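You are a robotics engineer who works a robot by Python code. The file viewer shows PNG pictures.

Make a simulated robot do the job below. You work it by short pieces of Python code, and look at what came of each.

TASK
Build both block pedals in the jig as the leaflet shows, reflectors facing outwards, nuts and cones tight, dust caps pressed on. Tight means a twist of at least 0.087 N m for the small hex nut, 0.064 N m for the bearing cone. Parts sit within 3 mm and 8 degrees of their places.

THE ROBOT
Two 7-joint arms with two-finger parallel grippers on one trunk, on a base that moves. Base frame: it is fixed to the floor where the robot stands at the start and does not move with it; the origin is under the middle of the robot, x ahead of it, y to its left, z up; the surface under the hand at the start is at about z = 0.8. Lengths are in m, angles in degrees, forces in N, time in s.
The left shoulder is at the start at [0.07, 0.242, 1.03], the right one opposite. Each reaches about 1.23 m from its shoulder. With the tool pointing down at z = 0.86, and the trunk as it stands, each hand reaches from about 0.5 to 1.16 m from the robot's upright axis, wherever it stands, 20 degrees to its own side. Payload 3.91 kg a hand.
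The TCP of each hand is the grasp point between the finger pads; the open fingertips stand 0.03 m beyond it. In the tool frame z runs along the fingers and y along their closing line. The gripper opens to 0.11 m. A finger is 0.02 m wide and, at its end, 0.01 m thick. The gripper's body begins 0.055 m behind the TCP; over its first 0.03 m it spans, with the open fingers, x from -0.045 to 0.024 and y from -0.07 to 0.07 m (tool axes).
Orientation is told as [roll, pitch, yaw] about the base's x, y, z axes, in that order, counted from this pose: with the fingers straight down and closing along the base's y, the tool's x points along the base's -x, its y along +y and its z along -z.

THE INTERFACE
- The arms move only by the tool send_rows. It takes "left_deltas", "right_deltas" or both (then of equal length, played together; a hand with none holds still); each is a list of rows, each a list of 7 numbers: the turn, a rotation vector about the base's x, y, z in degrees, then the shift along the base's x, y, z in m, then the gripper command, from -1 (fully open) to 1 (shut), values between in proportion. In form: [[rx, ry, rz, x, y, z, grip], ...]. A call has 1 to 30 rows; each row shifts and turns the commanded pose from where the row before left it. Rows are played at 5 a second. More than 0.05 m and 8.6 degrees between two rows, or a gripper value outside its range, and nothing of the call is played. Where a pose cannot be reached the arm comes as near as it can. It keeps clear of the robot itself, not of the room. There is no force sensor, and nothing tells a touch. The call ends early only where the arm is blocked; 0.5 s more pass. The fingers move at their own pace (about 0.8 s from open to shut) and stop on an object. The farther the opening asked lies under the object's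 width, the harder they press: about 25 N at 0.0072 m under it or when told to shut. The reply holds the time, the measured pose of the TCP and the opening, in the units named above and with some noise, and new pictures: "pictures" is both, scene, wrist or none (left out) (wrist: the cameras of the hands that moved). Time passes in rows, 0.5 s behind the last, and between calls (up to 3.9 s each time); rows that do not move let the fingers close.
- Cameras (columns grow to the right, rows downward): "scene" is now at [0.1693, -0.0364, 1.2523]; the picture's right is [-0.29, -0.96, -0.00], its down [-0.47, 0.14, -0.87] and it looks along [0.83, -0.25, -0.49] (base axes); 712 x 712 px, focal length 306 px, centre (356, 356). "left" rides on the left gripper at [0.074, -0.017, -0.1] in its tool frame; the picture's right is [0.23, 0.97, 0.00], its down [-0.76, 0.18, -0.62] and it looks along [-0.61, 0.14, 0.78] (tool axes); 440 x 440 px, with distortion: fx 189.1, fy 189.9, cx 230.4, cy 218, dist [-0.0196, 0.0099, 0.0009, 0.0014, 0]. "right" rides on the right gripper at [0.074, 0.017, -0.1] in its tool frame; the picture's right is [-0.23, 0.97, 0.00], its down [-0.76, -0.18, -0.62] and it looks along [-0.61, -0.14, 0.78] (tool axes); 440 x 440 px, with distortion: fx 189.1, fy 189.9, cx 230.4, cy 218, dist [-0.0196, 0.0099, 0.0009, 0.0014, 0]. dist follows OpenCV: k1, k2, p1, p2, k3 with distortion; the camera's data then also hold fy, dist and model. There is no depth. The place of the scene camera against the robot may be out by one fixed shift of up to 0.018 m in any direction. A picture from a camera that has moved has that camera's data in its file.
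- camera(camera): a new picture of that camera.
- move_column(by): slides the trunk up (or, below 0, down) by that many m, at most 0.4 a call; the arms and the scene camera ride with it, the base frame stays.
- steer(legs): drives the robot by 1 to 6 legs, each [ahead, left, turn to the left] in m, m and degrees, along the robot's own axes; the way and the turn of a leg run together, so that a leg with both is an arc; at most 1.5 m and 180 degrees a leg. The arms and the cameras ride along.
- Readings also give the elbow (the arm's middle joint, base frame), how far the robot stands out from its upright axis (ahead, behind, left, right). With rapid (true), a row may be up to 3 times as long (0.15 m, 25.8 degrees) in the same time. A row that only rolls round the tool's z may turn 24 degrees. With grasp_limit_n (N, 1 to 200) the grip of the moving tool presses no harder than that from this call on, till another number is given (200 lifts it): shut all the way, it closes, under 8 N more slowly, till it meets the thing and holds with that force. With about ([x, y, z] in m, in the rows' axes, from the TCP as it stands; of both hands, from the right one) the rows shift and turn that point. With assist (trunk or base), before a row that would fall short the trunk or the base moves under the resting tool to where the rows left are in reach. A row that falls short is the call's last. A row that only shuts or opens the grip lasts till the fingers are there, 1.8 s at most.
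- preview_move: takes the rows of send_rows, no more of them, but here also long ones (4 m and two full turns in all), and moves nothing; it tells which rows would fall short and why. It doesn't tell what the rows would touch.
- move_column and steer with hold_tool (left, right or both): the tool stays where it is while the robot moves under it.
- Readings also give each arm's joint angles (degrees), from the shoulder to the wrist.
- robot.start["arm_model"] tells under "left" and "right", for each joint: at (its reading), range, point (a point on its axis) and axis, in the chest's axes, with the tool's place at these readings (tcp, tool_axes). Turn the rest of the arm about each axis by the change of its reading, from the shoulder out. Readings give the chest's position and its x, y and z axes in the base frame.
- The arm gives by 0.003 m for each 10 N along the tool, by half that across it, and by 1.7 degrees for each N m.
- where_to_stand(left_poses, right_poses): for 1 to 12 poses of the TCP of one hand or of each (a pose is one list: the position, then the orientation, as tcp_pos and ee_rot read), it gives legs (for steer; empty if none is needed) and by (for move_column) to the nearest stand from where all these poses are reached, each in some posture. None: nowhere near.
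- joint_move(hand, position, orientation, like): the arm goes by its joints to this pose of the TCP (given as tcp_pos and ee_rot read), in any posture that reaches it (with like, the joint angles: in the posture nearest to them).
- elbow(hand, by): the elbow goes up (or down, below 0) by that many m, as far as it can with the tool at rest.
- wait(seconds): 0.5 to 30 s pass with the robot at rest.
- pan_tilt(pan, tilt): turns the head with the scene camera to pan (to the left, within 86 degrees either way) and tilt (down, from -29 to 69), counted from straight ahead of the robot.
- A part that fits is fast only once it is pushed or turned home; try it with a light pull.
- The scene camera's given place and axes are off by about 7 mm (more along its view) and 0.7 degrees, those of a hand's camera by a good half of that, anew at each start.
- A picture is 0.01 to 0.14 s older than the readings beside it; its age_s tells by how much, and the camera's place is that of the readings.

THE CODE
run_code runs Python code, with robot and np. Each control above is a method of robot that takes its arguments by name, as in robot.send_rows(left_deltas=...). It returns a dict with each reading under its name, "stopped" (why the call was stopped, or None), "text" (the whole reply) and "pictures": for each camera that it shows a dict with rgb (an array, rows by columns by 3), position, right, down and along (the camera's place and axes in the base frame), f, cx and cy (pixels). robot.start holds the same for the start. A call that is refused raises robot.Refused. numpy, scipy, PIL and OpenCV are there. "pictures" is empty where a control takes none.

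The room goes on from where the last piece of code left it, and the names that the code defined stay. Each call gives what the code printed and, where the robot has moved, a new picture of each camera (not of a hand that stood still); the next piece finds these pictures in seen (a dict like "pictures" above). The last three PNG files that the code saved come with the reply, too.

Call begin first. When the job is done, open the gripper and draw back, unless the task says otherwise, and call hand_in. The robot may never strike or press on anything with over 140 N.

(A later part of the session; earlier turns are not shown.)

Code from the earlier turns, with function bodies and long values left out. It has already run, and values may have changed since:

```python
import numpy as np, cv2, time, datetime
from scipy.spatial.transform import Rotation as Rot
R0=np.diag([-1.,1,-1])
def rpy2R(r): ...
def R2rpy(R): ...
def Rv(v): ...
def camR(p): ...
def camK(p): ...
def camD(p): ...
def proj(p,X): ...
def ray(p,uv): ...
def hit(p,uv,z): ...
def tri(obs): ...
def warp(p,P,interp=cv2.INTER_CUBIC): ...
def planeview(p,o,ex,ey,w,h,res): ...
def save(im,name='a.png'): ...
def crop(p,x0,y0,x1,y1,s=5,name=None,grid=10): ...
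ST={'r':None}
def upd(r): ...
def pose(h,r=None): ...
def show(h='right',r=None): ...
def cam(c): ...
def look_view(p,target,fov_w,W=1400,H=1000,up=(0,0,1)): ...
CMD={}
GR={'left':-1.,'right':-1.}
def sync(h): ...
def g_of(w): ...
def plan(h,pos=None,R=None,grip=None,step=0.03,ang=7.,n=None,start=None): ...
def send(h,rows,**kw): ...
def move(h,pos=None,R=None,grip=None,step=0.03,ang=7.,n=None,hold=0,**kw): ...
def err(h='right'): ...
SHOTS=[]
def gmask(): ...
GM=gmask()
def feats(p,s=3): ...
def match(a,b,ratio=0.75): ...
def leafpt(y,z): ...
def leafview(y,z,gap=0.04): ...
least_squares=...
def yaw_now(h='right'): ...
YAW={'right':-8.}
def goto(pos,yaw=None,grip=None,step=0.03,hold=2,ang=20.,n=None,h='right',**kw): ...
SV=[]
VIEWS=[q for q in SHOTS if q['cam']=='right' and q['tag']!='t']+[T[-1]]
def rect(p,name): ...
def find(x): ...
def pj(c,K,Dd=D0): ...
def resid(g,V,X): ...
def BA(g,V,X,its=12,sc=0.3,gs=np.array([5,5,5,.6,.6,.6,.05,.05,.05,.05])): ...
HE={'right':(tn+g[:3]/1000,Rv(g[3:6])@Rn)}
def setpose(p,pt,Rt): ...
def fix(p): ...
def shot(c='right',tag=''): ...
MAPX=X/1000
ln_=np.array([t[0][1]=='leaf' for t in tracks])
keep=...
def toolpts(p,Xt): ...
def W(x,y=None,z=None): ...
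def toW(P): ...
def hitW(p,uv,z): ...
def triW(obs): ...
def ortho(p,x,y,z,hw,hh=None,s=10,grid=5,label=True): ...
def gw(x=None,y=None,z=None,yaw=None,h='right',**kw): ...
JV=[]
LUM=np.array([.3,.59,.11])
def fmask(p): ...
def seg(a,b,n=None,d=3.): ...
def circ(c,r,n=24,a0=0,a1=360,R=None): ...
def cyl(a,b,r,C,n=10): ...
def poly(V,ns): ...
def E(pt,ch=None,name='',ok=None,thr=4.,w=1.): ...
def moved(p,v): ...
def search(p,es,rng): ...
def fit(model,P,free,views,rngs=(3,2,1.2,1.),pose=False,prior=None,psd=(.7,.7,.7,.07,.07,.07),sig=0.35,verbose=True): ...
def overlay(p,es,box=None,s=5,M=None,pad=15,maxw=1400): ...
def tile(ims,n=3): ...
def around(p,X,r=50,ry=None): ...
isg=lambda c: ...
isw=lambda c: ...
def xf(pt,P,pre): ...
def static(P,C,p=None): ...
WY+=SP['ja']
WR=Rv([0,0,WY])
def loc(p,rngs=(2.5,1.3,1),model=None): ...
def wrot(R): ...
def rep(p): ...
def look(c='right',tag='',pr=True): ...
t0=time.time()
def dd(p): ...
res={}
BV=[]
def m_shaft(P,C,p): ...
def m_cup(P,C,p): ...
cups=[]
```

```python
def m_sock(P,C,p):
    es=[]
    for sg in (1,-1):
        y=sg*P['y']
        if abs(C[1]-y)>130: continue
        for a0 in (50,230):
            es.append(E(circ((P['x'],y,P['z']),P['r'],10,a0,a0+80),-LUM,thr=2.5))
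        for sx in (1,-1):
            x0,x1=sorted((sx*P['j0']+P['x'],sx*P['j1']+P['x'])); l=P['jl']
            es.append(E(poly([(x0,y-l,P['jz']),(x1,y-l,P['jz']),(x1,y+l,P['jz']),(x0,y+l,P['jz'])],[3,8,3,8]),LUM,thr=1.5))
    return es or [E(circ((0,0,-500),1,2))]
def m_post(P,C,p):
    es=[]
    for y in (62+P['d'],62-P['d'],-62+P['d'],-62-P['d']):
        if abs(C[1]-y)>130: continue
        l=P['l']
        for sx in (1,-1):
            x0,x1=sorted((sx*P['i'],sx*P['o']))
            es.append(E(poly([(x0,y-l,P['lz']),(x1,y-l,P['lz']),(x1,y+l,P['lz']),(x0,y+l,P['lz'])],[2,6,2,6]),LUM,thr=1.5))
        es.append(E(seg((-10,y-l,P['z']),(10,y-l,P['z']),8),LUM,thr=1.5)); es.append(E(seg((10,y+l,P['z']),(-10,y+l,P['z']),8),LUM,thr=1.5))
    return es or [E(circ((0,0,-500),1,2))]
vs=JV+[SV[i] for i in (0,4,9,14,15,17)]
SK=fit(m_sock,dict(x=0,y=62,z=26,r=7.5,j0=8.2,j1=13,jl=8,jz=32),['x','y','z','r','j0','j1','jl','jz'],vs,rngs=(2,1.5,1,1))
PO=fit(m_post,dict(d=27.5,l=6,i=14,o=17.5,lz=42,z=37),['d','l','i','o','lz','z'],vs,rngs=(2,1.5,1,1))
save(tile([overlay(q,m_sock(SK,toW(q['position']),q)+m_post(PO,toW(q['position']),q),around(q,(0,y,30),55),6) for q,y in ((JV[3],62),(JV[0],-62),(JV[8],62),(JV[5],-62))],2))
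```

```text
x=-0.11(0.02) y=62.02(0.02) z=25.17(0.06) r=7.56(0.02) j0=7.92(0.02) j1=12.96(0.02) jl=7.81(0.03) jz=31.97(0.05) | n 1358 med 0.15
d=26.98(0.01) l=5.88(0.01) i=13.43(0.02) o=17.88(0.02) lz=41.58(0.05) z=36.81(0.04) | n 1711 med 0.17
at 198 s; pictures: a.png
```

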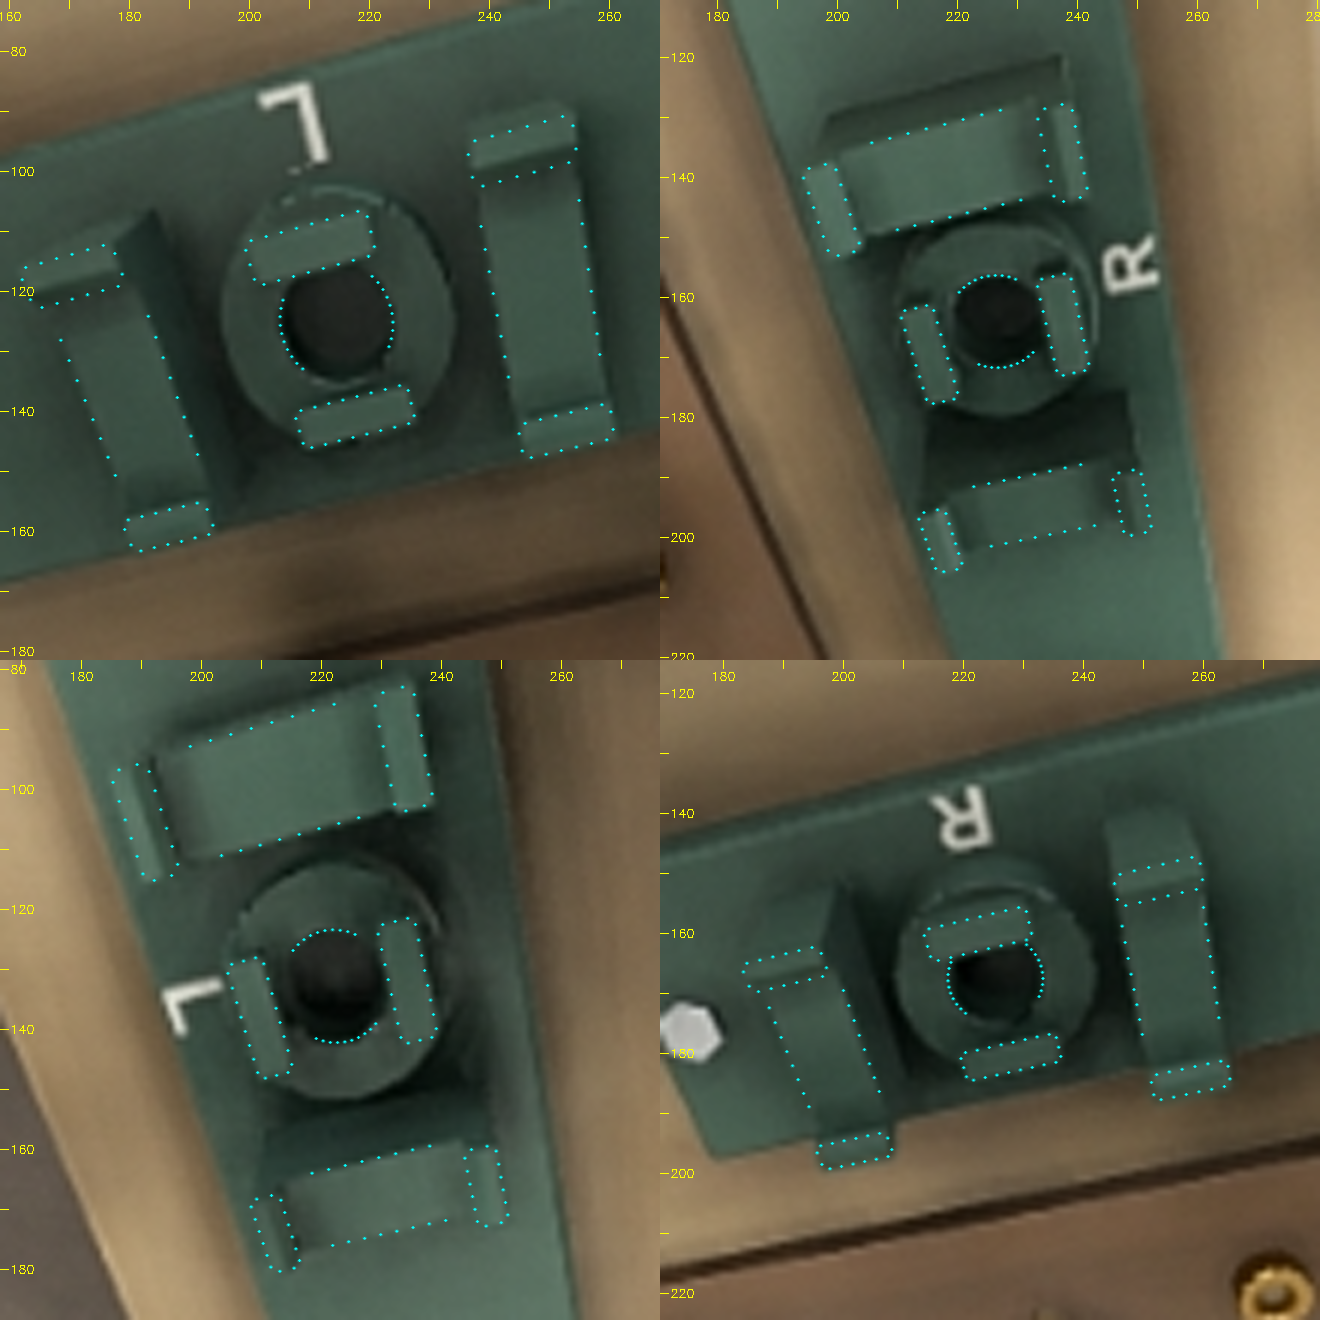

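```python
LW=toW(MAPX[ln_][keep]); c0=LW.mean(0); _,_,vt=np.linalg.svd(LW-c0); LN=vt[2]*np.sign(vt[2][0]); LE1=np.cross(LN,[0,0,1]); LE1/=np.linalg.norm(LE1); LE2=np.cross(LN,LE1)
print(c0,LN,LE1,LE2)
LO=c0+LE1*((c0[1]-215)/-LE1[1]); LO=LO+LE2*((300-LO[2])/LE2[2]); print(LO)
RES=0.5; uu,vv=np.meshgrid(np.arange(0,640,RES),np.arange(0,345,RES)); LP=LO+uu[...,None]*LE1+vv[...,None]*LE2
stack=[];ws=[]
lv=[q for q in VIEWS+BV[3:5] if q['id'] in (1,3,4,5,6,7,8,31,32,33,36,37,40,41,42,43,47,129,130)]
for q in lv:
    uvq=proj(q,W(LP.reshape(-1,3))).reshape(*uu.shape,2).astype(np.float32); c=(W(LP)-q['position'])@camR(q)
    ok=(c[...,2]>0.03)&(np.abs(c[...,:2]/c[...,2:]).max(-1)<1.35); uvq[~ok]=-10
    gq=cv2.remap(cv2.cvtColor(q['rgb'],cv2.COLOR_RGB2GRAY).astype(np.float32),uvq[...,0],uvq[...,1],cv2.INTER_CUBIC)
    m=cv2.remap(fmask(q)*(GM>0).astype(np.uint8),uvq[...,0],uvq[...,1],cv2.INTER_NEAREST)>0
    # hidden by the parts: sight line passes below z=115 at the back row
    C=toW(q['position']); t=(215-C[0])/(LP[...,0]-C[0]); hz=C[2]+t*(LP[...,2]-C[2]); hy=C[1]+t*(LP[...,1]-C[1])
    m&=~((t>0)&(hz<np.where(hy>95,120,90))&(hy<190))
    a=np.linalg.norm(np.gradient(uvq,axis=1),axis=-1); b=np.linalg.norm(np.gradient(uvq,axis=0),axis=-1)
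    bg=cv2.GaussianBlur(cv2.dilate(gq*m,np.ones((61,61))),(0,0),20)+1
    stack.append(gq/bg); ws.append(np.nan_to_num(cv2.GaussianBlur(cv2.erode(m.astype(np.float32),np.ones((13,13))),(0,0),3)*m*np.minimum(np.minimum(a,b),1.2)**4))
ws=np.array(ws); LT=(np.array(stack)*ws).sum(0)/(ws.sum(0)+1e-9); LM=ws.sum(0)>1e-3; LT=LT.astype(np.float32); del stack,ws
save(np.clip(LT*240,0,255).astype(np.uint8))
```

```text
[315.9522 -17.7294 140.0096] [ 0.8667 -0.0006 -0.4989] [-0.0006 -1.      0.    ] [-0.4989  0.0003 -0.8667]
[408.2005 214.9415 300.    ]
at 198 s; pictures: a.png
```

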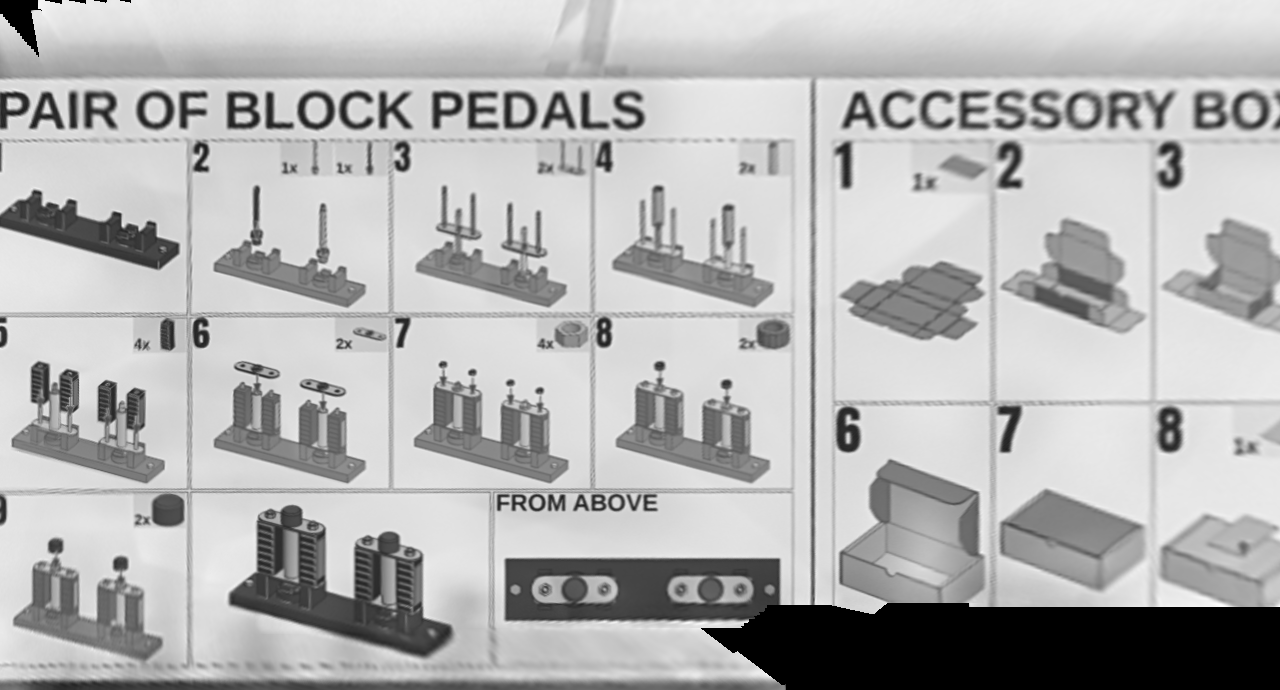

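```python
mk=cv2.erode(LM.astype(np.uint8),np.ones((41,41))); mk[:100]=0; mk[:,:32]=0; mk[:,-32:]=0; mk[-32:]=0
cs=cv2.goodFeaturesToTrack(cv2.GaussianBlur(LT,(0,0),2),130,0.03,28,mask=mk,blockSize=21)[:,0].astype(int)
LTB=[cv2.GaussianBlur(LT,(0,0),s_) for s_ in (1.0,1.6,2.4,3.4)]
PC=np.array([LP[v,u] for u,v in cs])
def leafmatch(p):
    if 'lm' in p: return p['lm']
    gq=cv2.cvtColor(p['rgb'],cv2.COLOR_RGB2GRAY).astype(np.float32); m=fmask(p); out=[]; H,Wd=m.shape
    U=proj(p,W(PC)); c=(W(PC)-p['position'])@camR(p)
    for (u,v),X,uc,cc in zip(cs,PC,U,c):
        if cc[2]<0.03 or np.abs(cc[:2]/cc[2]).max()>1.3 or not(8<uc[0]<Wd-8 and 8<uc[1]<H-8) or not m[int(uc[1]),int(uc[0])]: continue
        G=proj(p,W(LP[v-30:v+31,u-30:u+31].reshape(-1,3))).reshape(61,61,2).astype(np.float32)
        if cv2.remap(m,G[10:51,10:51,0],G[10:51,10:51,1],cv2.INTER_NEAREST).min()==0: continue
        sv=np.linalg.svd(np.array([G[30,31]-G[30,30],G[31,30]-G[30,30]]))[1]
        if sv[1]<0.13: continue
        im=cv2.GaussianBlur(cv2.remap(gq,G[...,0],G[...,1],cv2.INTER_CUBIC),(0,0),1.0)
        k=int(np.argmin(np.abs(np.array([1.0,1.6,2.4,3.4])-0.6/np.sqrt(sv[0]*sv[1]))))
        r=cv2.matchTemplate(im,LTB[k][v-20:v+21,u-20:u+21],cv2.TM_CCOEFF_NORMED); j,i=np.unravel_index(r.argmax(),r.shape)
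        if r[j,i]<0.9 or min(i,j)<1 or max(i,j)>19: continue
        Hh=np.array([[r[j,i+1]-2*r[j,i]+r[j,i-1],(r[j+1,i+1]+r[j-1,i-1]-r[j+1,i-1]-r[j-1,i+1])/4],[0,r[j+1,i]-2*r[j,i]+r[j-1,i]]]); Hh[1,0]=Hh[0,1]
        if np.linalg.eigvalsh(Hh).max()>-0.002: continue
        d=-np.linalg.solve(Hh,[(r[j,i+1]-r[j,i-1])/2,(r[j+1,i]-r[j-1,i])/2])
        out.append((X,proj(p,W(X+(i-10+d[0])*RES*LE1+(j-10+d[1])*RES*LE2))[0]))
    p['lm']=(np.array([o[0] for o in out]).reshape(-1,3),np.array([o[1] for o in out]).reshape(-1,2)); return p['lm']
_search=search
def search(p,es,rng):
    a=[e for e in es if 'q' not in e]; b=[e for e in es if 'q' in e]   # fixed matches come last
    o=[_search(p,a,rng)] if a else []
    o+=[(e['q'],e['n'],np.full(len(e['q']),e['w'])) for e in b]
    return np.vstack([x[0] for x in o]),np.vstack([x[1] for x in o]),np.concatenate([x[2] for x in o])
def static2(P,C,p):
    es=static(P,C,p); X,q=leafmatch(p)
    if len(X):
        for n in ((1,0),(0,1)): es.append(dict(P=X,q=q,n=np.tile(np.array(n,float),(len(X),1)),w=2.))
    return es
_loc=loc
def loc(p,rngs=(2.5,1.3,1),model=None): return _loc(p,rngs,model or static2)
t0=time.time()
for q in BV+JV[:2]+JV[7:]:
    print(rep(q)); loc(q); print(rep(q),len(q['lm'][0]))
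print(time.time()-t0)
def m_spin(P,C,p):
    a=np.array([P['x'],P['y'],30.]); ax=np.array([P['ax'],P['ay'],100.])/100
    s1,s2=cyl(a+ax*10,a+ax*68,P['r'],C,14)
    s3,s4=cyl(a+ax*72,a+ax*(P['t']-32),P['r2'],C,4)
    az=np.degrees(np.arctan2(a[1]-C[1],a[0]-C[0]))
    return [E(s1,None,thr=3),E(s2,None,thr=3),E(s3,None,thr=3),E(s4,None,thr=3),E(circ(a+ax*(P['t']-30),P['r3'],10,az-60,az+60),None,thr=3)]
vs=BV+[SHOTS[1],SHOTS[5]]
SPN=[fit(m_spin,dict(x=203.7,y=y,ax=0,ay=0,r=4,r2=4,r3=3.3,t=111),['x','y','ax','ay','r','r2','r3','t'],vs,rngs=(2,1.5,1,1)) for y in (167.6,120)]
save(tile([overlay(q,m_spin(SPN[0],toW(q['position']),q)+m_spin(SPN[1],toW(q['position']),q),around(q,(205,145,75),55),4) for q in vs[:3]+vs[5:]]))
```

```text
id126 cmd [150. 150. 175.] tcp [150.36 153.22 171.95] d [ 0.36  3.22 -3.05] rot [-0.13  0.01 -0.02] sd [0.22 0.25 0.5 ] n86 m0.24
id126 cmd [150. 150. 175.] tcp [150.33 153.31 171.36] d [ 0.33  3.31 -3.64] rot [-0.15  0.02 -0.02] sd [0.2  0.14 0.19] n114 m0.15 15
id127 cmd [220. 150. 175.] tcp [221.03 149.77 172.29] d [ 1.03 -0.23 -2.71] rot [-0.13 -0.   -0.03] sd [0.7  0.26 0.7 ] n17 m0.20
id127 cmd [220. 150. 175.] tcp [220.94 150.11 172.56] d [ 0.94  0.11 -2.44] rot [-0.15  0.03 -0.  ] sd [0.2  0.11 0.2 ] n85 m0.07 34
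id128 cmd [240. 110. 175.] tcp [238.38 110.87 171.42] d [-1.62  0.87 -3.58] rot [-0.01 -0.   -0.03] sd [0.7  0.3  0.68] n13 m0.07
id128 cmd [240. 110. 175.] tcp [238.54 111.19 171.01] d [-1.46  1.19 -3.99] rot [-0.05  0.04  0.01] sd [0.16 0.1  0.16] n83 m0.06 35
id129 cmd [200.  90. 175.] tcp [198.42  91.01 171.63] d [-1.58  1.01 -3.37] rot [  0.05  -0.14 -60.05] sd [0.21 0.23 0.32] n240 m0.13
id129 cmd [200.  90. 175.] tcp [198.76  90.7  172.1 ] d [-1.24  0.7  -2.9 ] rot [  0.09  -0.08 -60.1 ] sd [0.14 0.08 0.1 ] n280 m0.13 20
id130 cmd [200. 110. 175.] tcp [199.92 110.18 172.06] d [-0.08  0.18 -2.94] rot [ -0.23   0.19 -90.32] sd [0.25 0.23 0.36] n225 m0.19
id130 cmd [200. 110. 175.] tcp [200.03 110.39 172.02] d [ 0.03  0.39 -2.98] rot [ -0.25   0.18 -90.28] sd [0.13 0.08 0.11] n259 m0.16 20
id131 cmd [200. 130. 175.] tcp [196.99 131.64 172.83] d [-3.01  1.64 -2.17] rot [-0.31  0.02 60.04] sd [0.31 0.36 0.62] n55 m0.10
id131 cmd [200. 130. 175.] tcp [197.24 131.38 173.09] d [-2.76  1.38 -1.91] rot [-0.27  0.03 60.04] sd [0.17 0.13 0.09] n101 m0.07 23
id48 cmd [  0.64 -62.56 100.  ] tcp [ -1.07 -59.8  101.11] d [-1.7   2.76  1.11] rot [-0.5  -0.36 90.12] sd 0 n0 m0.00
id48 cmd [  0.64 -62.56 100.  ] tcp [ -0.99 -59.77 101.05] d [-1.63  2.79  1.05] rot [-0.45 -0.35 90.12] sd [0.09 0.1  0.14] n262 m0.08 1
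id49 cmd [  0.53  39.44 100.  ] tcp [ -1.47  40.91 101.6 ] d [-1.99  1.47  1.6 ] rot [-0.21 -0.26 90.05] sd 0 n0 m0.00
id49 cmd [  0.53  39.44 100.  ] tcp [ -1.45  40.88 101.58] d [-1.97  1.43  1.58] rot [-0.21 -0.27 90.04] sd [0.08 0.11 0.1 ] n253 m0.09 1
id55 cmd [  0.64 -62.56 100.  ] tcp [ -0.74 -60.58 101.03] d [-1.38  1.98  1.03] rot [ -0.51  -0.05 -90.09] sd 0 n0 m0.00
id55 cmd [  0.64 -62.56 100.  ] tcp [ -0.74 -60.58 101.04] d [-1.38  1.98  1.04] rot [ -0.51  -0.05 -90.09] sd [0.11 0.18 0.18] n192 m0.10 0
id56 cmd [  0.54  29.44 100.  ] tcp [ -2.22  31.57 101.35] d [-2.76  2.13  1.35] rot [ -0.51   0.1  -90.07] sd 0 n0 m0.00
id56 cmd [  0.54  29.44 100.  ] tcp [ -2.22  31.57 101.35] d [-2.75  2.13  1.35] rot [ -0.51   0.1  -90.07] sd [0.11 0.11 0.16] n224 m0.07 0
1.4668018817901611
x=204.59(0.17) y=168.28(0.10) ax=-0.53(0.24) ay=-0.50(0.15) r=4.34(0.03) r2=4.10(0.05) r3=2.87(0.07) t=112.36(0.15) | n 347 med 0.23
x=204.04(0.11) y=119.86(0.07) ax=0.16(0.18) ay=0.00(0.13) r=4.45(0.03) r2=4.21(0.05) r3=3.16(0.10) t=112.09(0.17) | n 350 med 0.15
at 198 s; pictures: a.png
```

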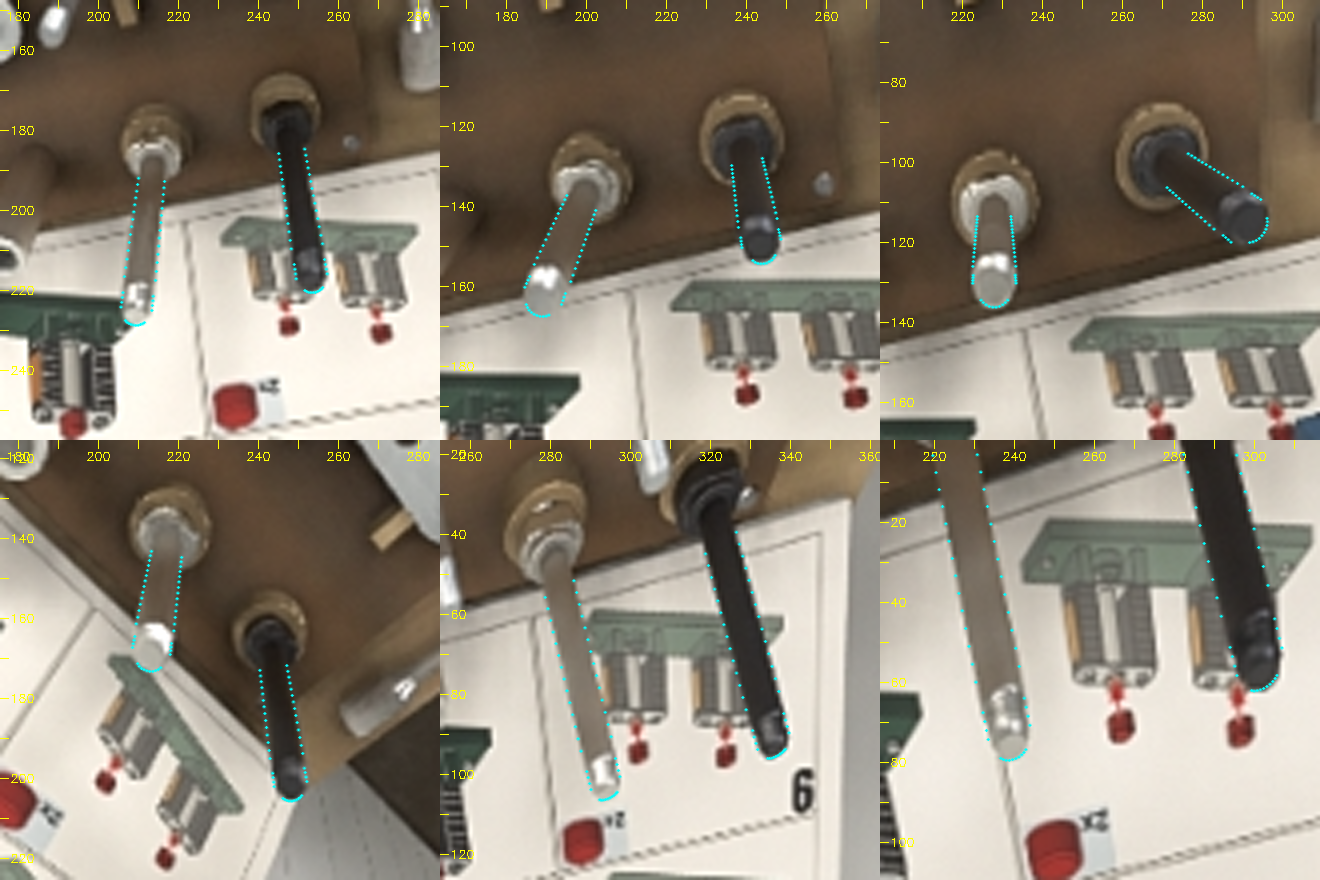

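```python
OFF={'m':np.array([-1.,1.5,-2.5]),'d':np.array([-1.,1.5,-2.5])}
def see(tag='',pr=True,upd_=True):
    p=look('right',tag,pr); d=dd(p)
    if upd_: OFF['m']+=0.4*(d-OFF['m']); OFF['d']=d
    return p
def go(x=None,y=None,z=None,yaw=None,rho=0.,**kw):
    """go to a true TCP place in W, allowing for the measured offset"""
    o=OFF['m']+rho*(OFF['d']-OFF['m']); c=toW(CMD['right'][0])
    return gw(*[None if v is None else v-o[i] for i,v in enumerate((x,y,z))],yaw=yaw,**kw)
def servo(t,tol=0.3,ztol=0.7,maxit=12,pr=False,tag='',errf=None,p=None):
    t=np.array(t,float)
    for it in range(maxit+1):
        if it or p is None: p=see(tag,pr)
        e=t-toW(p['tp']) if errf is None else errf(p)
        if (np.hypot(e[0],e[1])<tol and abs(e[2])<ztol) or it==maxit: break
        c=toW(CMD['right'][0]); new=toW(p['tp'])+e-(OFF['m']+0.5*(OFF['d']-OFF['m'])); dv=new-c; g=GR['right']
        up=np.array([0,0,1.6]) if np.linalg.norm(dv)<1.4 else None
        rows=[[0,0,0,*(WR@v/1000),g] for v in ([dv] if up is None else [up,dv-up])]
        send('right',rows+[[0]*6+[g]])
    print('servo it',it,'err',np.round(e,2),rep(p)); return p
def grip(w=None,lim=None,hold=3):
    g=1. if w is None else g_of(w/1000)
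    r=send('right',[[0]*6+[g]]*(1+hold),**({} if lim is None else {'grasp_limit_n':lim})); print('opening %.1f'%(r['right_opening']*1000)); return r['right_opening']*1000
go(204,168,160,0,grip=g_of(0.028)); p=see()
go(204,168,148); p=servo((204,168,148),0.6,1)
go(z=112,step=0.006); p=servo((204,168,112),0.4,0.7)
crop(p,150,100,330,280,6,'a.png');
```

```text
id132 cmd [205.  166.5 162.5] tcp [203.55 168.17 160.41] d [-1.45  1.67 -2.09] rot [-0.25  0.02 -0.11] sd [0.23 0.15 0.19] n74 m0.06
servo it 3 err [-0.02 -0.57 -0.11] id136 cmd [205.67 166.23 149.99] tcp [204.02 168.57 148.11] d [-1.65  2.34 -1.89] rot [-0.24 -0.04  0.03] sd [0.23 0.15 0.19] n63 m0.06
servo it 1 err [ 0.3  -0.24  0.15] id138 cmd [205.73 166.06 114.87] tcp [203.7  168.24 111.85] d [-2.02  2.18 -3.02] rot [-0.12 -0.49  0.1 ] sd [0.28 0.16 0.25] n38 m0.11
at 207 s; pictures: scene, right, a.png
```

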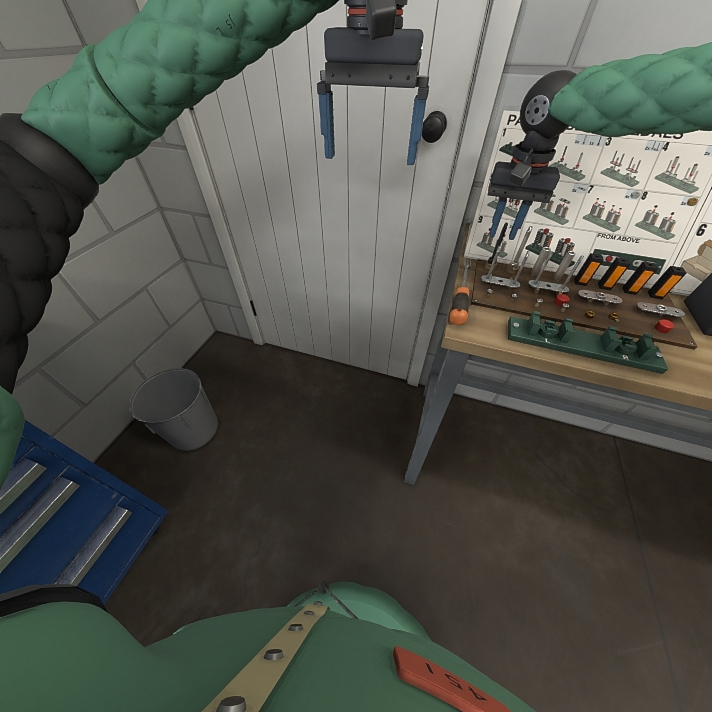

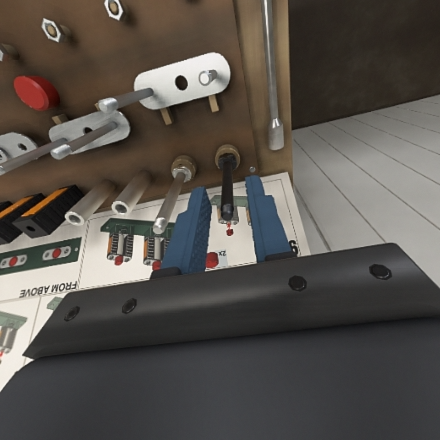

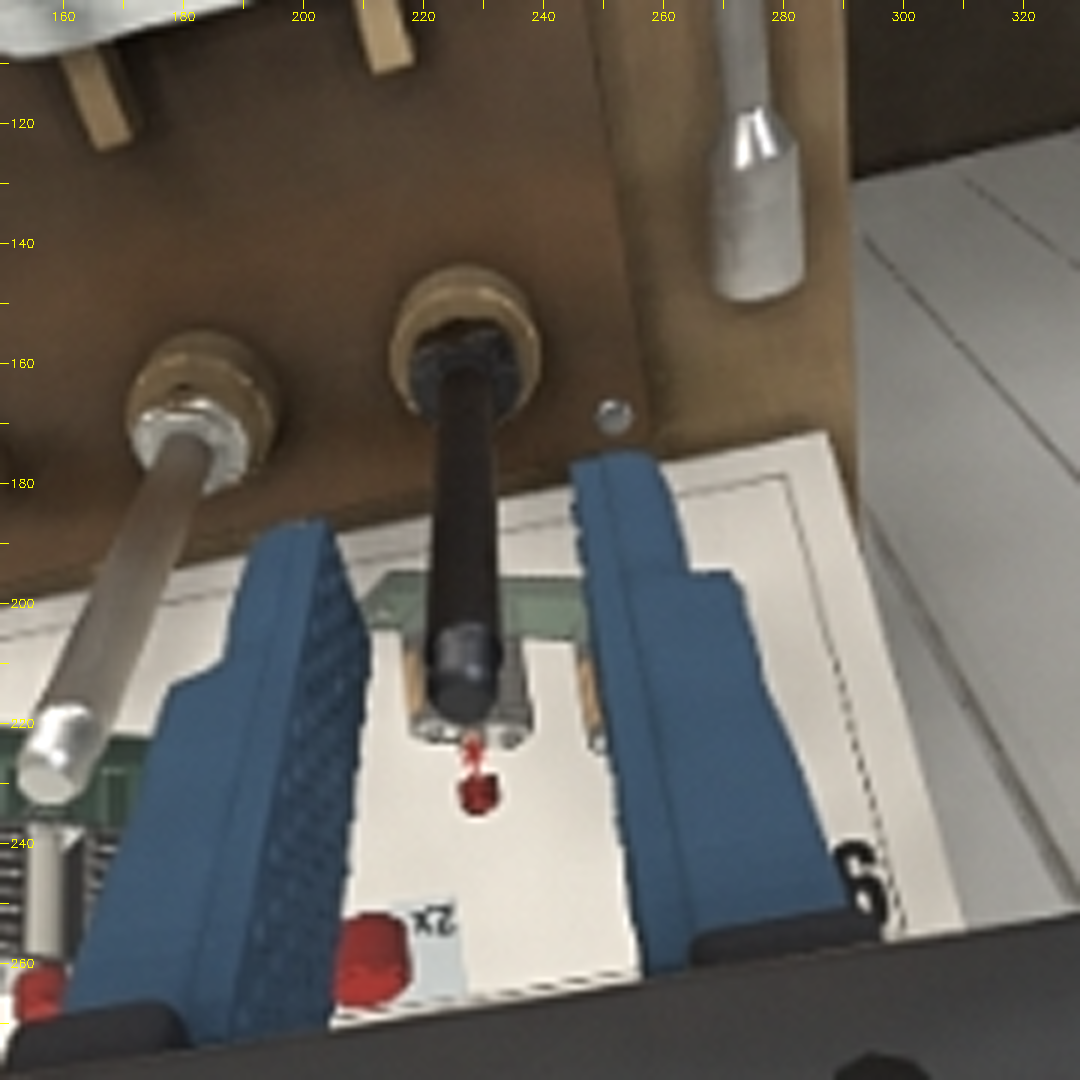

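```python
show(); print(ST['r']['text'])
def t2w(p,Xt): return toW(np.array(Xt,float)/1000@p['tR'].T+p['tp'])
def w2t(p,Xw): return (W(Xw)-p['tp'])@p['tR']*1000
def d2w(p,D): return np.array(D,float)@p['tR'].T@WR
def hitT(p,uv,axis,val):
    d=ray(p,uv)@p['tR']; o=HE[p['cam']][0]*1000; t=(val-o[axis])/d[:,axis]; return (o+d*t[:,None]).squeeze()
print('left finger inner front edge',hitT(p,[(203.3,186.5),(196,228),(189,270)],0,10))
print('right finger inner front edge',hitT(p,[(244.7,177),(251,220),(256.3,261)],0,10))
print('left finger back edge',hitT(p,[(211,204),(208.5,235),(205,267)],0,-10))
print('spindle top',w2t(p,[204,168,112]))
q=SV[9]
print('open tips',hitT(q,[(152.5,198),(163.8,215.5),(303.5,165),(303,187.5)],2,30))
```

```text
right [0.8556, -0.1649, 0.9122] [-0.1, -0.5, -6.5] open 0.0284 j [-65.6, 145.9, 63.0, 91.1, 109.3, -77.1, 56.8] t 206.9
time: 206.9
left_tcp_pos: [0.6826, 0.0994, 1.0875]
left_ee_rot: [0.1, 0.1, -0.1]
left_opening: 0.1097
left_joint angles: [92.2, 35.2, -63.6, 108.8, -79.1, 115.4, -103.6]
left_elbow: [0.5276, 0.529, 1.0639]
right_tcp_pos: [0.8556, -0.1649, 0.9122]
right_ee_rot: [-0.1, -0.5, -6.5]
right_opening: 0.0284
right_joint angles: [-65.6, 145.9, 63.0, 91.1, 109.3, -77.1, 56.8]
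right_elbow: [0.4998, -0.519, 1.2064]
right joints allow a turn about the tool's z of: [110.0, -220.0]
trunk travel left (down, up): [-0.475, 0.465]
robot x, y, heading: [0.0003, 0.0029, -0.2]
stands out: [0.917, 0.27, 0.619, 0.616]
chest position: [0.0112, -0.0007, 1.0291]
chest axes: [[0.9999, 0.0, -0.0107], [0.0, 1.0, 0.0002], [0.0107, -0.0002, 0.9999]]
head pan, tilt: [11.9, 48.0]
left finger inner front edge [[ 10.     -15.7268  27.6733]
 [ 10.     -15.0516 -17.5646]
 [ 10.     -14.5106 -44.4701]]
right finger inner front edge [[ 10.      14.8398  28.2883]
 [ 10.      14.6416 -19.4491]
 [ 10.      14.261  -45.2326]]
left finger back edge [[-10.     -16.3964  33.9494]
 [-10.     -15.5138  -2.5336]
 [-10.     -15.4595 -28.1633]]
spindle top [-0.2967 -0.2372 -0.1473]
open tips [[  8.6292 -57.6205  30.    ]
 [ -9.1599 -56.6286  30.    ]
 [  8.5594  55.895   30.    ]
 [ -9.4309  55.6049  30.    ]]
at 207 s; pictures: none, as the robot has not moved
```

```python
go(z=200,step=0.01); show()
r=upd(robot.elbow(hand='right',by=-0.10)); show(); print(r['right_elbow'],r['text'][:300])
p=see()
```

```text
right [0.8571, -0.1662, 1.0011] [-0.1, -0.5, -6.5] open 0.0284 j [-62.1, 145.9, 66.8, 88.8, 112.2, -83.8, 55.4] t 209.4
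right [0.8568, -0.1663, 1.0015] [-0.1, -0.5, -6.5] open 0.0284 j [-64.2, 145.2, 70.0, 88.8, 110.2, -85.7, 56.2] t 210.2
[0.4932, -0.5208, 1.2205] time: 210.2
left_tcp_pos: [0.6823, 0.0995, 1.0876]
left_ee_rot: [0.1, 0.1, -0.1]
left_opening: 0.1097
left_joint angles: [92.1, 35.2, -63.6, 108.9, -79.2, 115.4, -103.6]
left_elbow: [0.5276, 0.529, 1.0639]
right_tcp_pos: [0.8568, -0.1663, 1.0015]
right_ee_rot: [-0.1, -0.5, -6.5]
right_opening: 0.028
id139 cmd [205.73 166.06 202.69] tcp [203.97 168.03 200.97] d [-1.76  1.97 -1.72] rot [-0.07 -0.46  0.07] sd [0.23 0.13 0.17] n110 m0.07
at 210 s; pictures: scene, right
```

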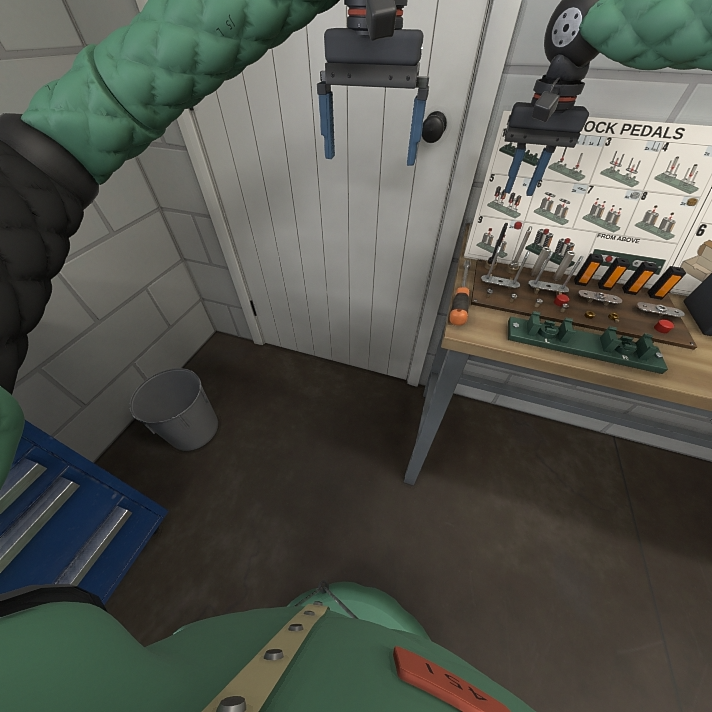

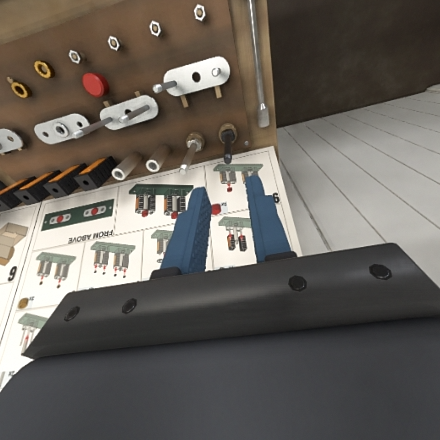

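```python
AM=robot.start['arm_model']
def fk(h,q):
    m=AM[h]; R=np.eye(3); t=np.zeros(3); pts=[]
    for i in range(7):
        a=np.array(m['axis'][i]); a=a/np.linalg.norm(a); c=np.array(m['point'][i]); pts.append(R@c+t); Ri=Rv(a*(q[i]-m['at'][i]))
        t=t+R@(c-Ri@c); R=R@Ri
    Cp=np.array(ST['r']['chest position']); Ca=np.array(ST['r']['chest axes']).T
    return Cp+Ca@(R@np.array(m['tcp'])+t),Ca@R@np.array(m['tool_axes']).T,[Cp+Ca@x for x in pts]
print(fk('right',ST['r']['right_joint angles'])[0],ST['r']['right_tcp_pos'])
def ik(h,pos,R,q0,wm=0.02):
    rg=np.array(AM[h]['range']); mid=rg.mean(1); hw=(rg[:,1]-rg[:,0])/2
    def f(q):
        p_,R_,_=fk(h,q); return np.r_[(p_-pos)*100,Rot.from_matrix(R_@R.T).as_rotvec()*30,wm*10*((q-mid)/hw)**3]
    s_=least_squares(f,np.clip(q0,rg[:,0]+1,rg[:,1]-1),bounds=(rg[:,0],rg[:,1])); return s_.x,np.abs(s_.fun[:6]).max(),fk(h,s_.x)[2][3]
for w_ in [(204,168,112),(204,168,200),(204,-170,80),(85,168,40),(0,62,140),(0,-62,140),(0,62,230),(0,-62,230)]:
    for q0 in ([110,45,-100,100,110,-80,50],[-40,130,40,100,110,-80,50]):
        q,e_,el=ik('right',W(w_),rpy2R([0,0,WY]),np.array(q0,float)); print(w_,np.round(q),round(e_,3),el)
```

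```text
[ 0.8488 -0.1639  1.0094] [0.8568, -0.1663, 1.0015]
(204, 168, 112) [102.  37. -99.  90.  99. -88.  58.] 0.0 [ 0.5191 -0.5354  1.1162]
(204, 168, 112) [-65. 147.  60.  90. 112. -76.  55.] 0.002 [ 0.5076 -0.5075  1.2127]
(204, 168, 200) [ 109.   36. -101.   87.  105.  -91.   57.] 0.001 [ 0.5105 -0.5272  1.1712]
(204, 168, 200) [-61. 147.  64.  87. 115. -82.  54.] 0.002 [ 0.4937 -0.5066  1.2441]
(204, -170, 80) [ 97.  62. -95.  90.  93. -91.  34.] 0.001 [ 0.3582 -0.6999  1.063 ]
(204, -170, 80) [-50. 129.  34.  90. 116. -69.  28.] 0.001 [ 0.368  -0.6457  1.2362]
(85, 168, 40) [ 97.  43. -99. 108.  94. -84.  71.] 0.0 [ 0.4892 -0.5839  1.0768]
(85, 168, 40) [-61. 145.  51. 108. 108. -64.  67.] 0.001 [ 0.4823 -0.5304  1.2352]
(0, 62, 140) [108.  57. -99. 121. 101. -90.  70.] 0.0 [ 0.3821 -0.6757  1.1229]
(0, 62, 140) [-43. 132.  45. 121. 113. -70.  63.] 0.001 [ 0.3535 -0.6245  1.2903]
(0, -62, 140) [105.  70. -96. 121.  99. -94.  58.] 0.001 [ 0.2868 -0.7352  1.0866]
(0, -62, 140) [-33. 123.  31. 121. 111. -72.  52.] 0.0 [ 0.2651 -0.6855  1.2729]
(0, 62, 230) [ 116.   56. -100.  118.  109.  -94.   68.] 0.0 [ 0.3734 -0.6679  1.174 ]
(0, 62, 230) [-38. 132.  48. 118. 119. -77.  61.] 0.001 [ 0.3275 -0.6262  1.3135]
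(0, -62, 230) [116.  68. -98. 118. 106. -99.  57.] 0.001 [ 0.2878 -0.7277  1.1307]
(0, -62, 230) [-27. 123.  35. 118. 117. -80.  49.] 0.0 [ 0.2427 -0.6826  1.2941]
at 210 s; pictures: none, as the robot has not moved
```

```python
goto([0.60,-0.58,1.10],hold=1); show()
q,e_,el=ik('right',np.array([0.60,-0.58,1.10]),rpy2R([0,0,WY]),np.array([110,70,-100,110,100,-90,50.])); print(q,e_,el)
try:
    r=upd(robot.joint_move(hand='right',position=[0.60,-0.58,1.10],orientation=[0,0,float(WY)],like=[float(x) for x in q])); print(r['text'])
    CMD['right']=(np.array([0.60,-0.58,1.10]),rpy2R([0,0,WY])); YAW['right']=WY
except robot.Refused as ex_: print('refused',ex_)
```

```text
right [0.6002, -0.5778, 1.0975] [-0.2, -0.1, -6.5] open 0.0284 j [-35.1, 100.5, 58.5, 108.4, 105.5, -108.3, 35.1] t 214.8
[ 119.3293   80.3273  -93.7305  106.8833  102.6563 -112.5309   35.4805] 0.0013560864075596317 [ 0.1816 -0.7697  1.0911]
time: 225.6
left_tcp_pos: [0.6822, 0.1002, 1.0867]
left_ee_rot: [0.1, 0.1, -0.1]
left_opening: 0.1097
left_joint angles: [89.6, 35.4, -62.7, 109.6, -81.0, 115.4, -103.9]
left_elbow: [0.5283, 0.5297, 1.063]
right_tcp_pos: [0.6016, -0.5786, 1.0997]
right_ee_rot: [-0.2, 0.0, -6.4]
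right_opening: 0.0284
right_joint angles: [103.1, 81.3, -76.1, 108.9, 100.8, -114.3, 36.6]
right_elbow: [0.1823, -0.7752, 1.0828]
trunk travel left (down, up): [-0.475, 0.465]
robot x, y, heading: [0.0003, 0.0029, -0.2]
stands out: [0.738, 0.27, 0.618, 0.857]
chest position: [0.0093, -0.0023, 1.0475]
chest axes: [[1.0, 0.0001, -0.0085], [-0.0001, 1.0, 0.0028], [0.0085, -0.0028, 1.0]]
head pan, tilt: [11.9, 48.0]
at 226 s; pictures: scene, right
```

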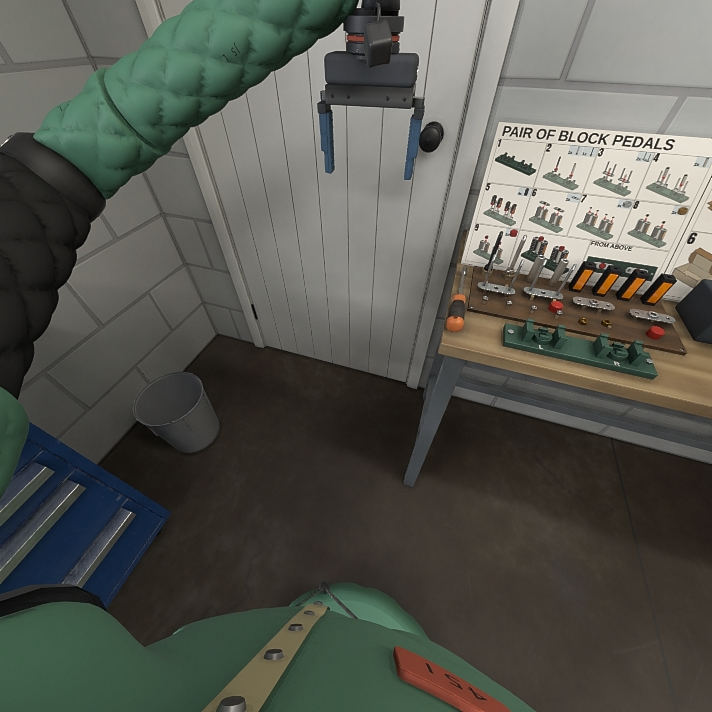

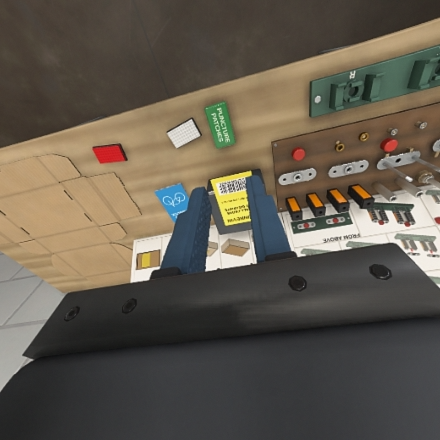

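```python
OFF['m']=np.array([0,1.5,0.]); OFF['d']=OFF['m'].copy()
go(0,62,210); p=see(); show()
go(204,168,190); p=see(); show()
go(204,168,150,step=0.01); p=servo((204,168,150),0.7,1.0); show()
```

```text
id140 cmd [  0.   60.5 210. ] tcp [ -0.63  63.14 208.43] d [-0.63  2.64 -1.57] rot [-0.    0.11  0.1 ] sd [0.21 0.21 0.18] n346 m0.10
right [0.6415, -0.2461, 1.008] [0.0, 0.1, -6.4] open 0.0284 j [101.7, 56.6, -84.1, 120.0, 103.1, -100.0, 71.4] t 228.7
id141 cmd [204.25 166.04 190.63] tcp [202.24 164.75 190.1 ] d [-2.01 -1.29 -0.53] rot [0.03 0.03 0.11] sd [0.23 0.15 0.18] n98 m0.07
right [0.8547, -0.1694, 0.9902] [0.0, 0.0, -6.4] open 0.0284 j [98.7, 37.2, -86.3, 89.6, 96.5, -98.7, 59.6] t 231.5
servo it 2 err [0.03 0.34 0.2 ] id144 cmd [204.18 168.47 150.23] tcp [203.97 167.66 149.8 ] d [-0.21 -0.81 -0.43] rot [0.03 0.08 0.11] sd [0.23 0.14 0.17] n61 m0.06
right [0.8575, -0.1667, 0.9494] [0.0, 0.1, -6.4] open 0.0284 j [96.1, 37.3, -86.7, 90.3, 94.4, -96.7, 59.8] t 234.2
at 234 s; pictures: scene, right
```

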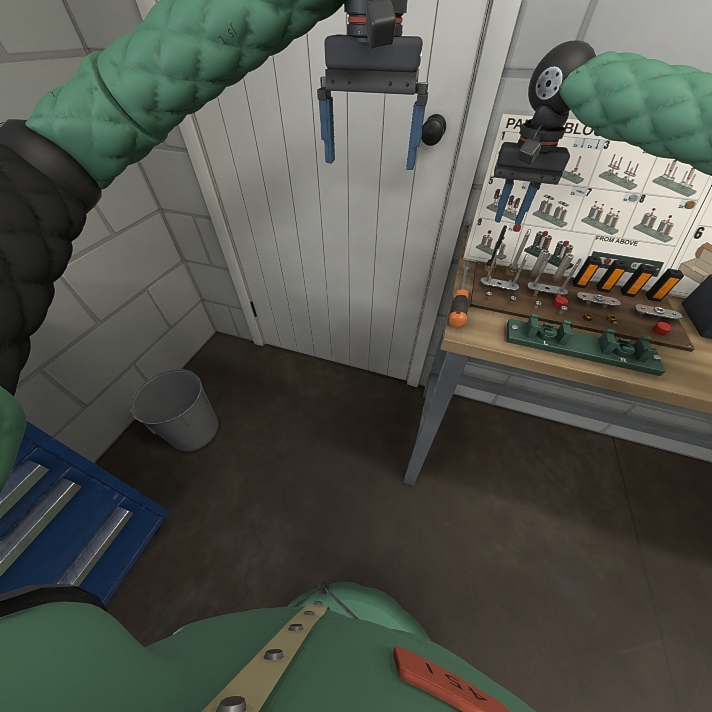

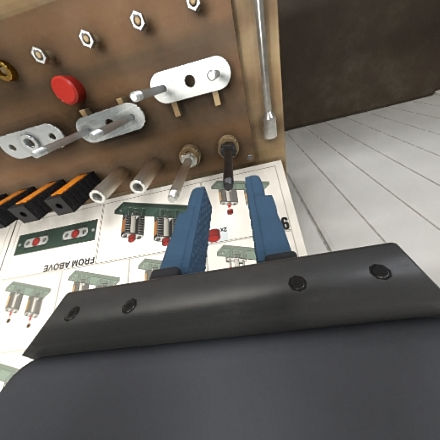

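```python
go(z=112,step=0.006); p=servo((204,168.3,112),0.35,0.7)
grip(None,15); p1=see(); 
go(z=140,step=0.003); p2=see(); print(ST['r']['right_opening'])
print('top in tool',w2t(p1,[204,168,112]))
save(tile([crop(q,180,130,280,240,6) for q in (p,p1,p2)]))
```

```text
servo it 5 err [-0.24  0.02  0.1 ] id150 cmd [203.76 168.56 112.41] tcp [204.24 168.28 111.9 ] d [ 0.47 -0.28 -0.5 ] rot [-0.02  0.08  0.17] sd [0.27 0.17 0.26] n34 m0.10
opening 8.1
id151 cmd [203.76 168.56 112.41] tcp [205.26 168.07 112.42] d [ 1.5  -0.49  0.02] rot [0.05 0.2  0.08] sd [0.27 0.19 0.27] n37 m0.11
id152 cmd [203.76 168.56 140.19] tcp [204.25 168.43 140.45] d [ 0.49 -0.14  0.26] rot [0.17 0.22 0.07] sd [0.24 0.18 0.21] n47 m0.04
0.0081
top in tool [ 1.2594 -0.066   0.4288]
at 244 s; pictures: scene, right, a.png
```

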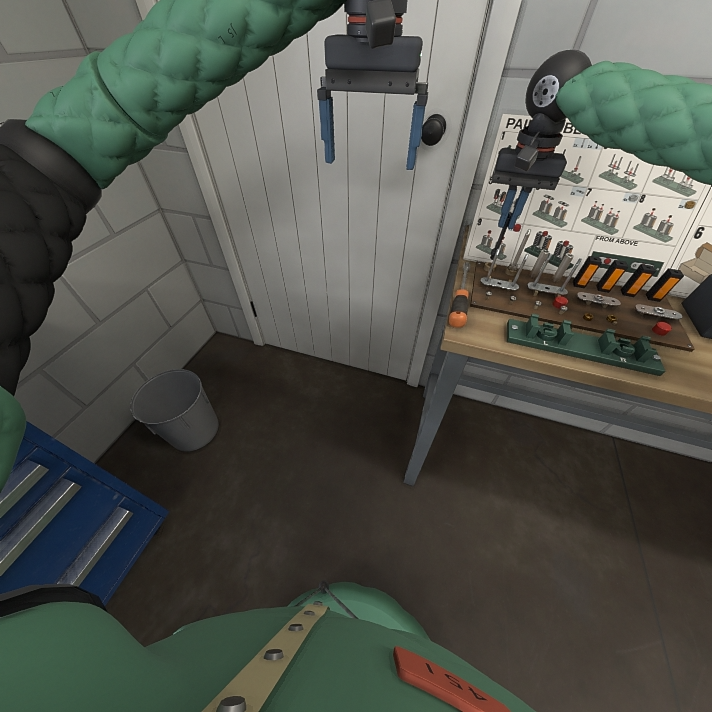

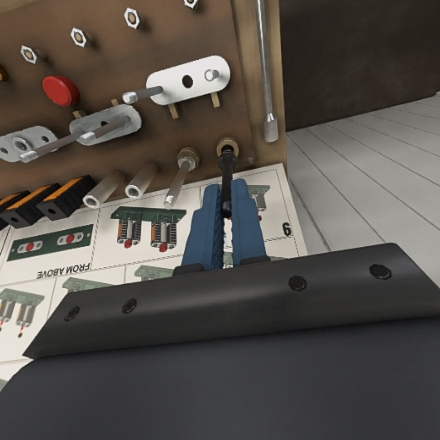

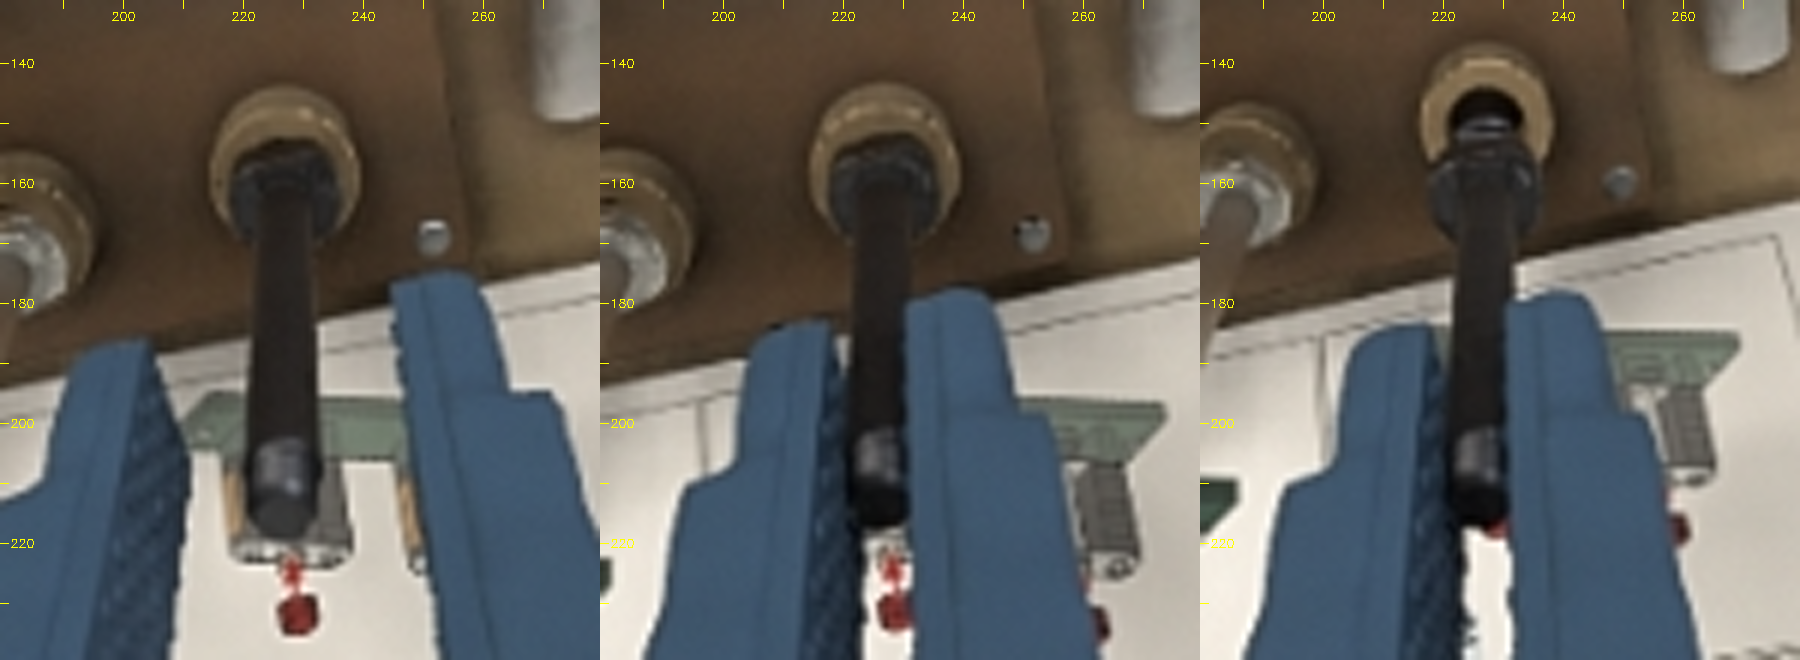

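```python
go(z=225,step=0.015,hold=0); go(15,160,225,hold=0); go(z=170,step=0.015); p3=see()
def inhand(model):
    """wrap a model given in tool mm (camera place also in tool mm) into W"""
    def m(P,C,p):
        es=model(P,HE['right'][0]*1000,p)
        for e in es: e['P']=t2w(p,e['P']); e['T']=d2w(p,e['T'])
        return es
    return m
def part_frame(P):
    # part axes: like the base's at yaw 0 (z up), expressed in the tool
    return R0@Rv([P['rx'],P['ry'],P['rz']]),np.array([-P['x'],P['y'],-P['z']])
def held(model):
    """model in part coordinates; P x,y,z (mm, base-like axes from the TCP), rx,ry,rz (deg)"""
    def m(P,C,p):
        R,t=part_frame(P); es=model(P,(HE['right'][0]*1000-t)@R,p)
        for e in es: e['P']=t2w(p,e['P']@R.T+t); e['T']=d2w(p,e['T']@R.T)
        return es
    return m
def heldpt(p,P,X):
    R,t=part_frame(P); return t2w(p,np.array(X,float)@R.T+t)
def m_sp(P,C,p):   # origin: middle of the collar's underside
    ch=P['ch']; es=[]
    s1,s2=cyl((0,0,22),(0,0,52),4.45,C,14); es+=[E(s1,ch,thr=3),E(s2,ch,thr=3)]
    for a0 in (50,230): es.append(E(circ((0,0,P['h']*.5),P['rc'],8,a0+10,a0+70),ch,thr=3))
    az=np.degrees(np.arctan2(C[1],C[0]))
    es.append(E(circ((0,0,-P['ls']),P['rs'],10,az-50,az+50),ch,thr=3))
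    es.append(E(circ((0,0,92),3.1,6,az+140,az+220),ch,thr=3))
    return es
HP=dict(x=-1.2,y=-0.2,z=-92.4,rx=0,ry=0,rz=0,ch=-LUM,h=8,rc=10,ls=12,rs=7)
c1=overlay(p3,held(m_sp)(HP,None,p3),[195,135,260,230],10)
save(np.hstack([crop(p3,195,135,260,230,10),c1]))
```

```text
id153 cmd [ 14.34 160.28 170.01] tcp [ 15.26 159.66 166.26] d [ 0.92 -0.62 -3.75] rot [-0.08  0.19 -0.02] sd [0.17 0.14 0.25] n376 m0.19
at 249 s; pictures: scene, right, a.png
```

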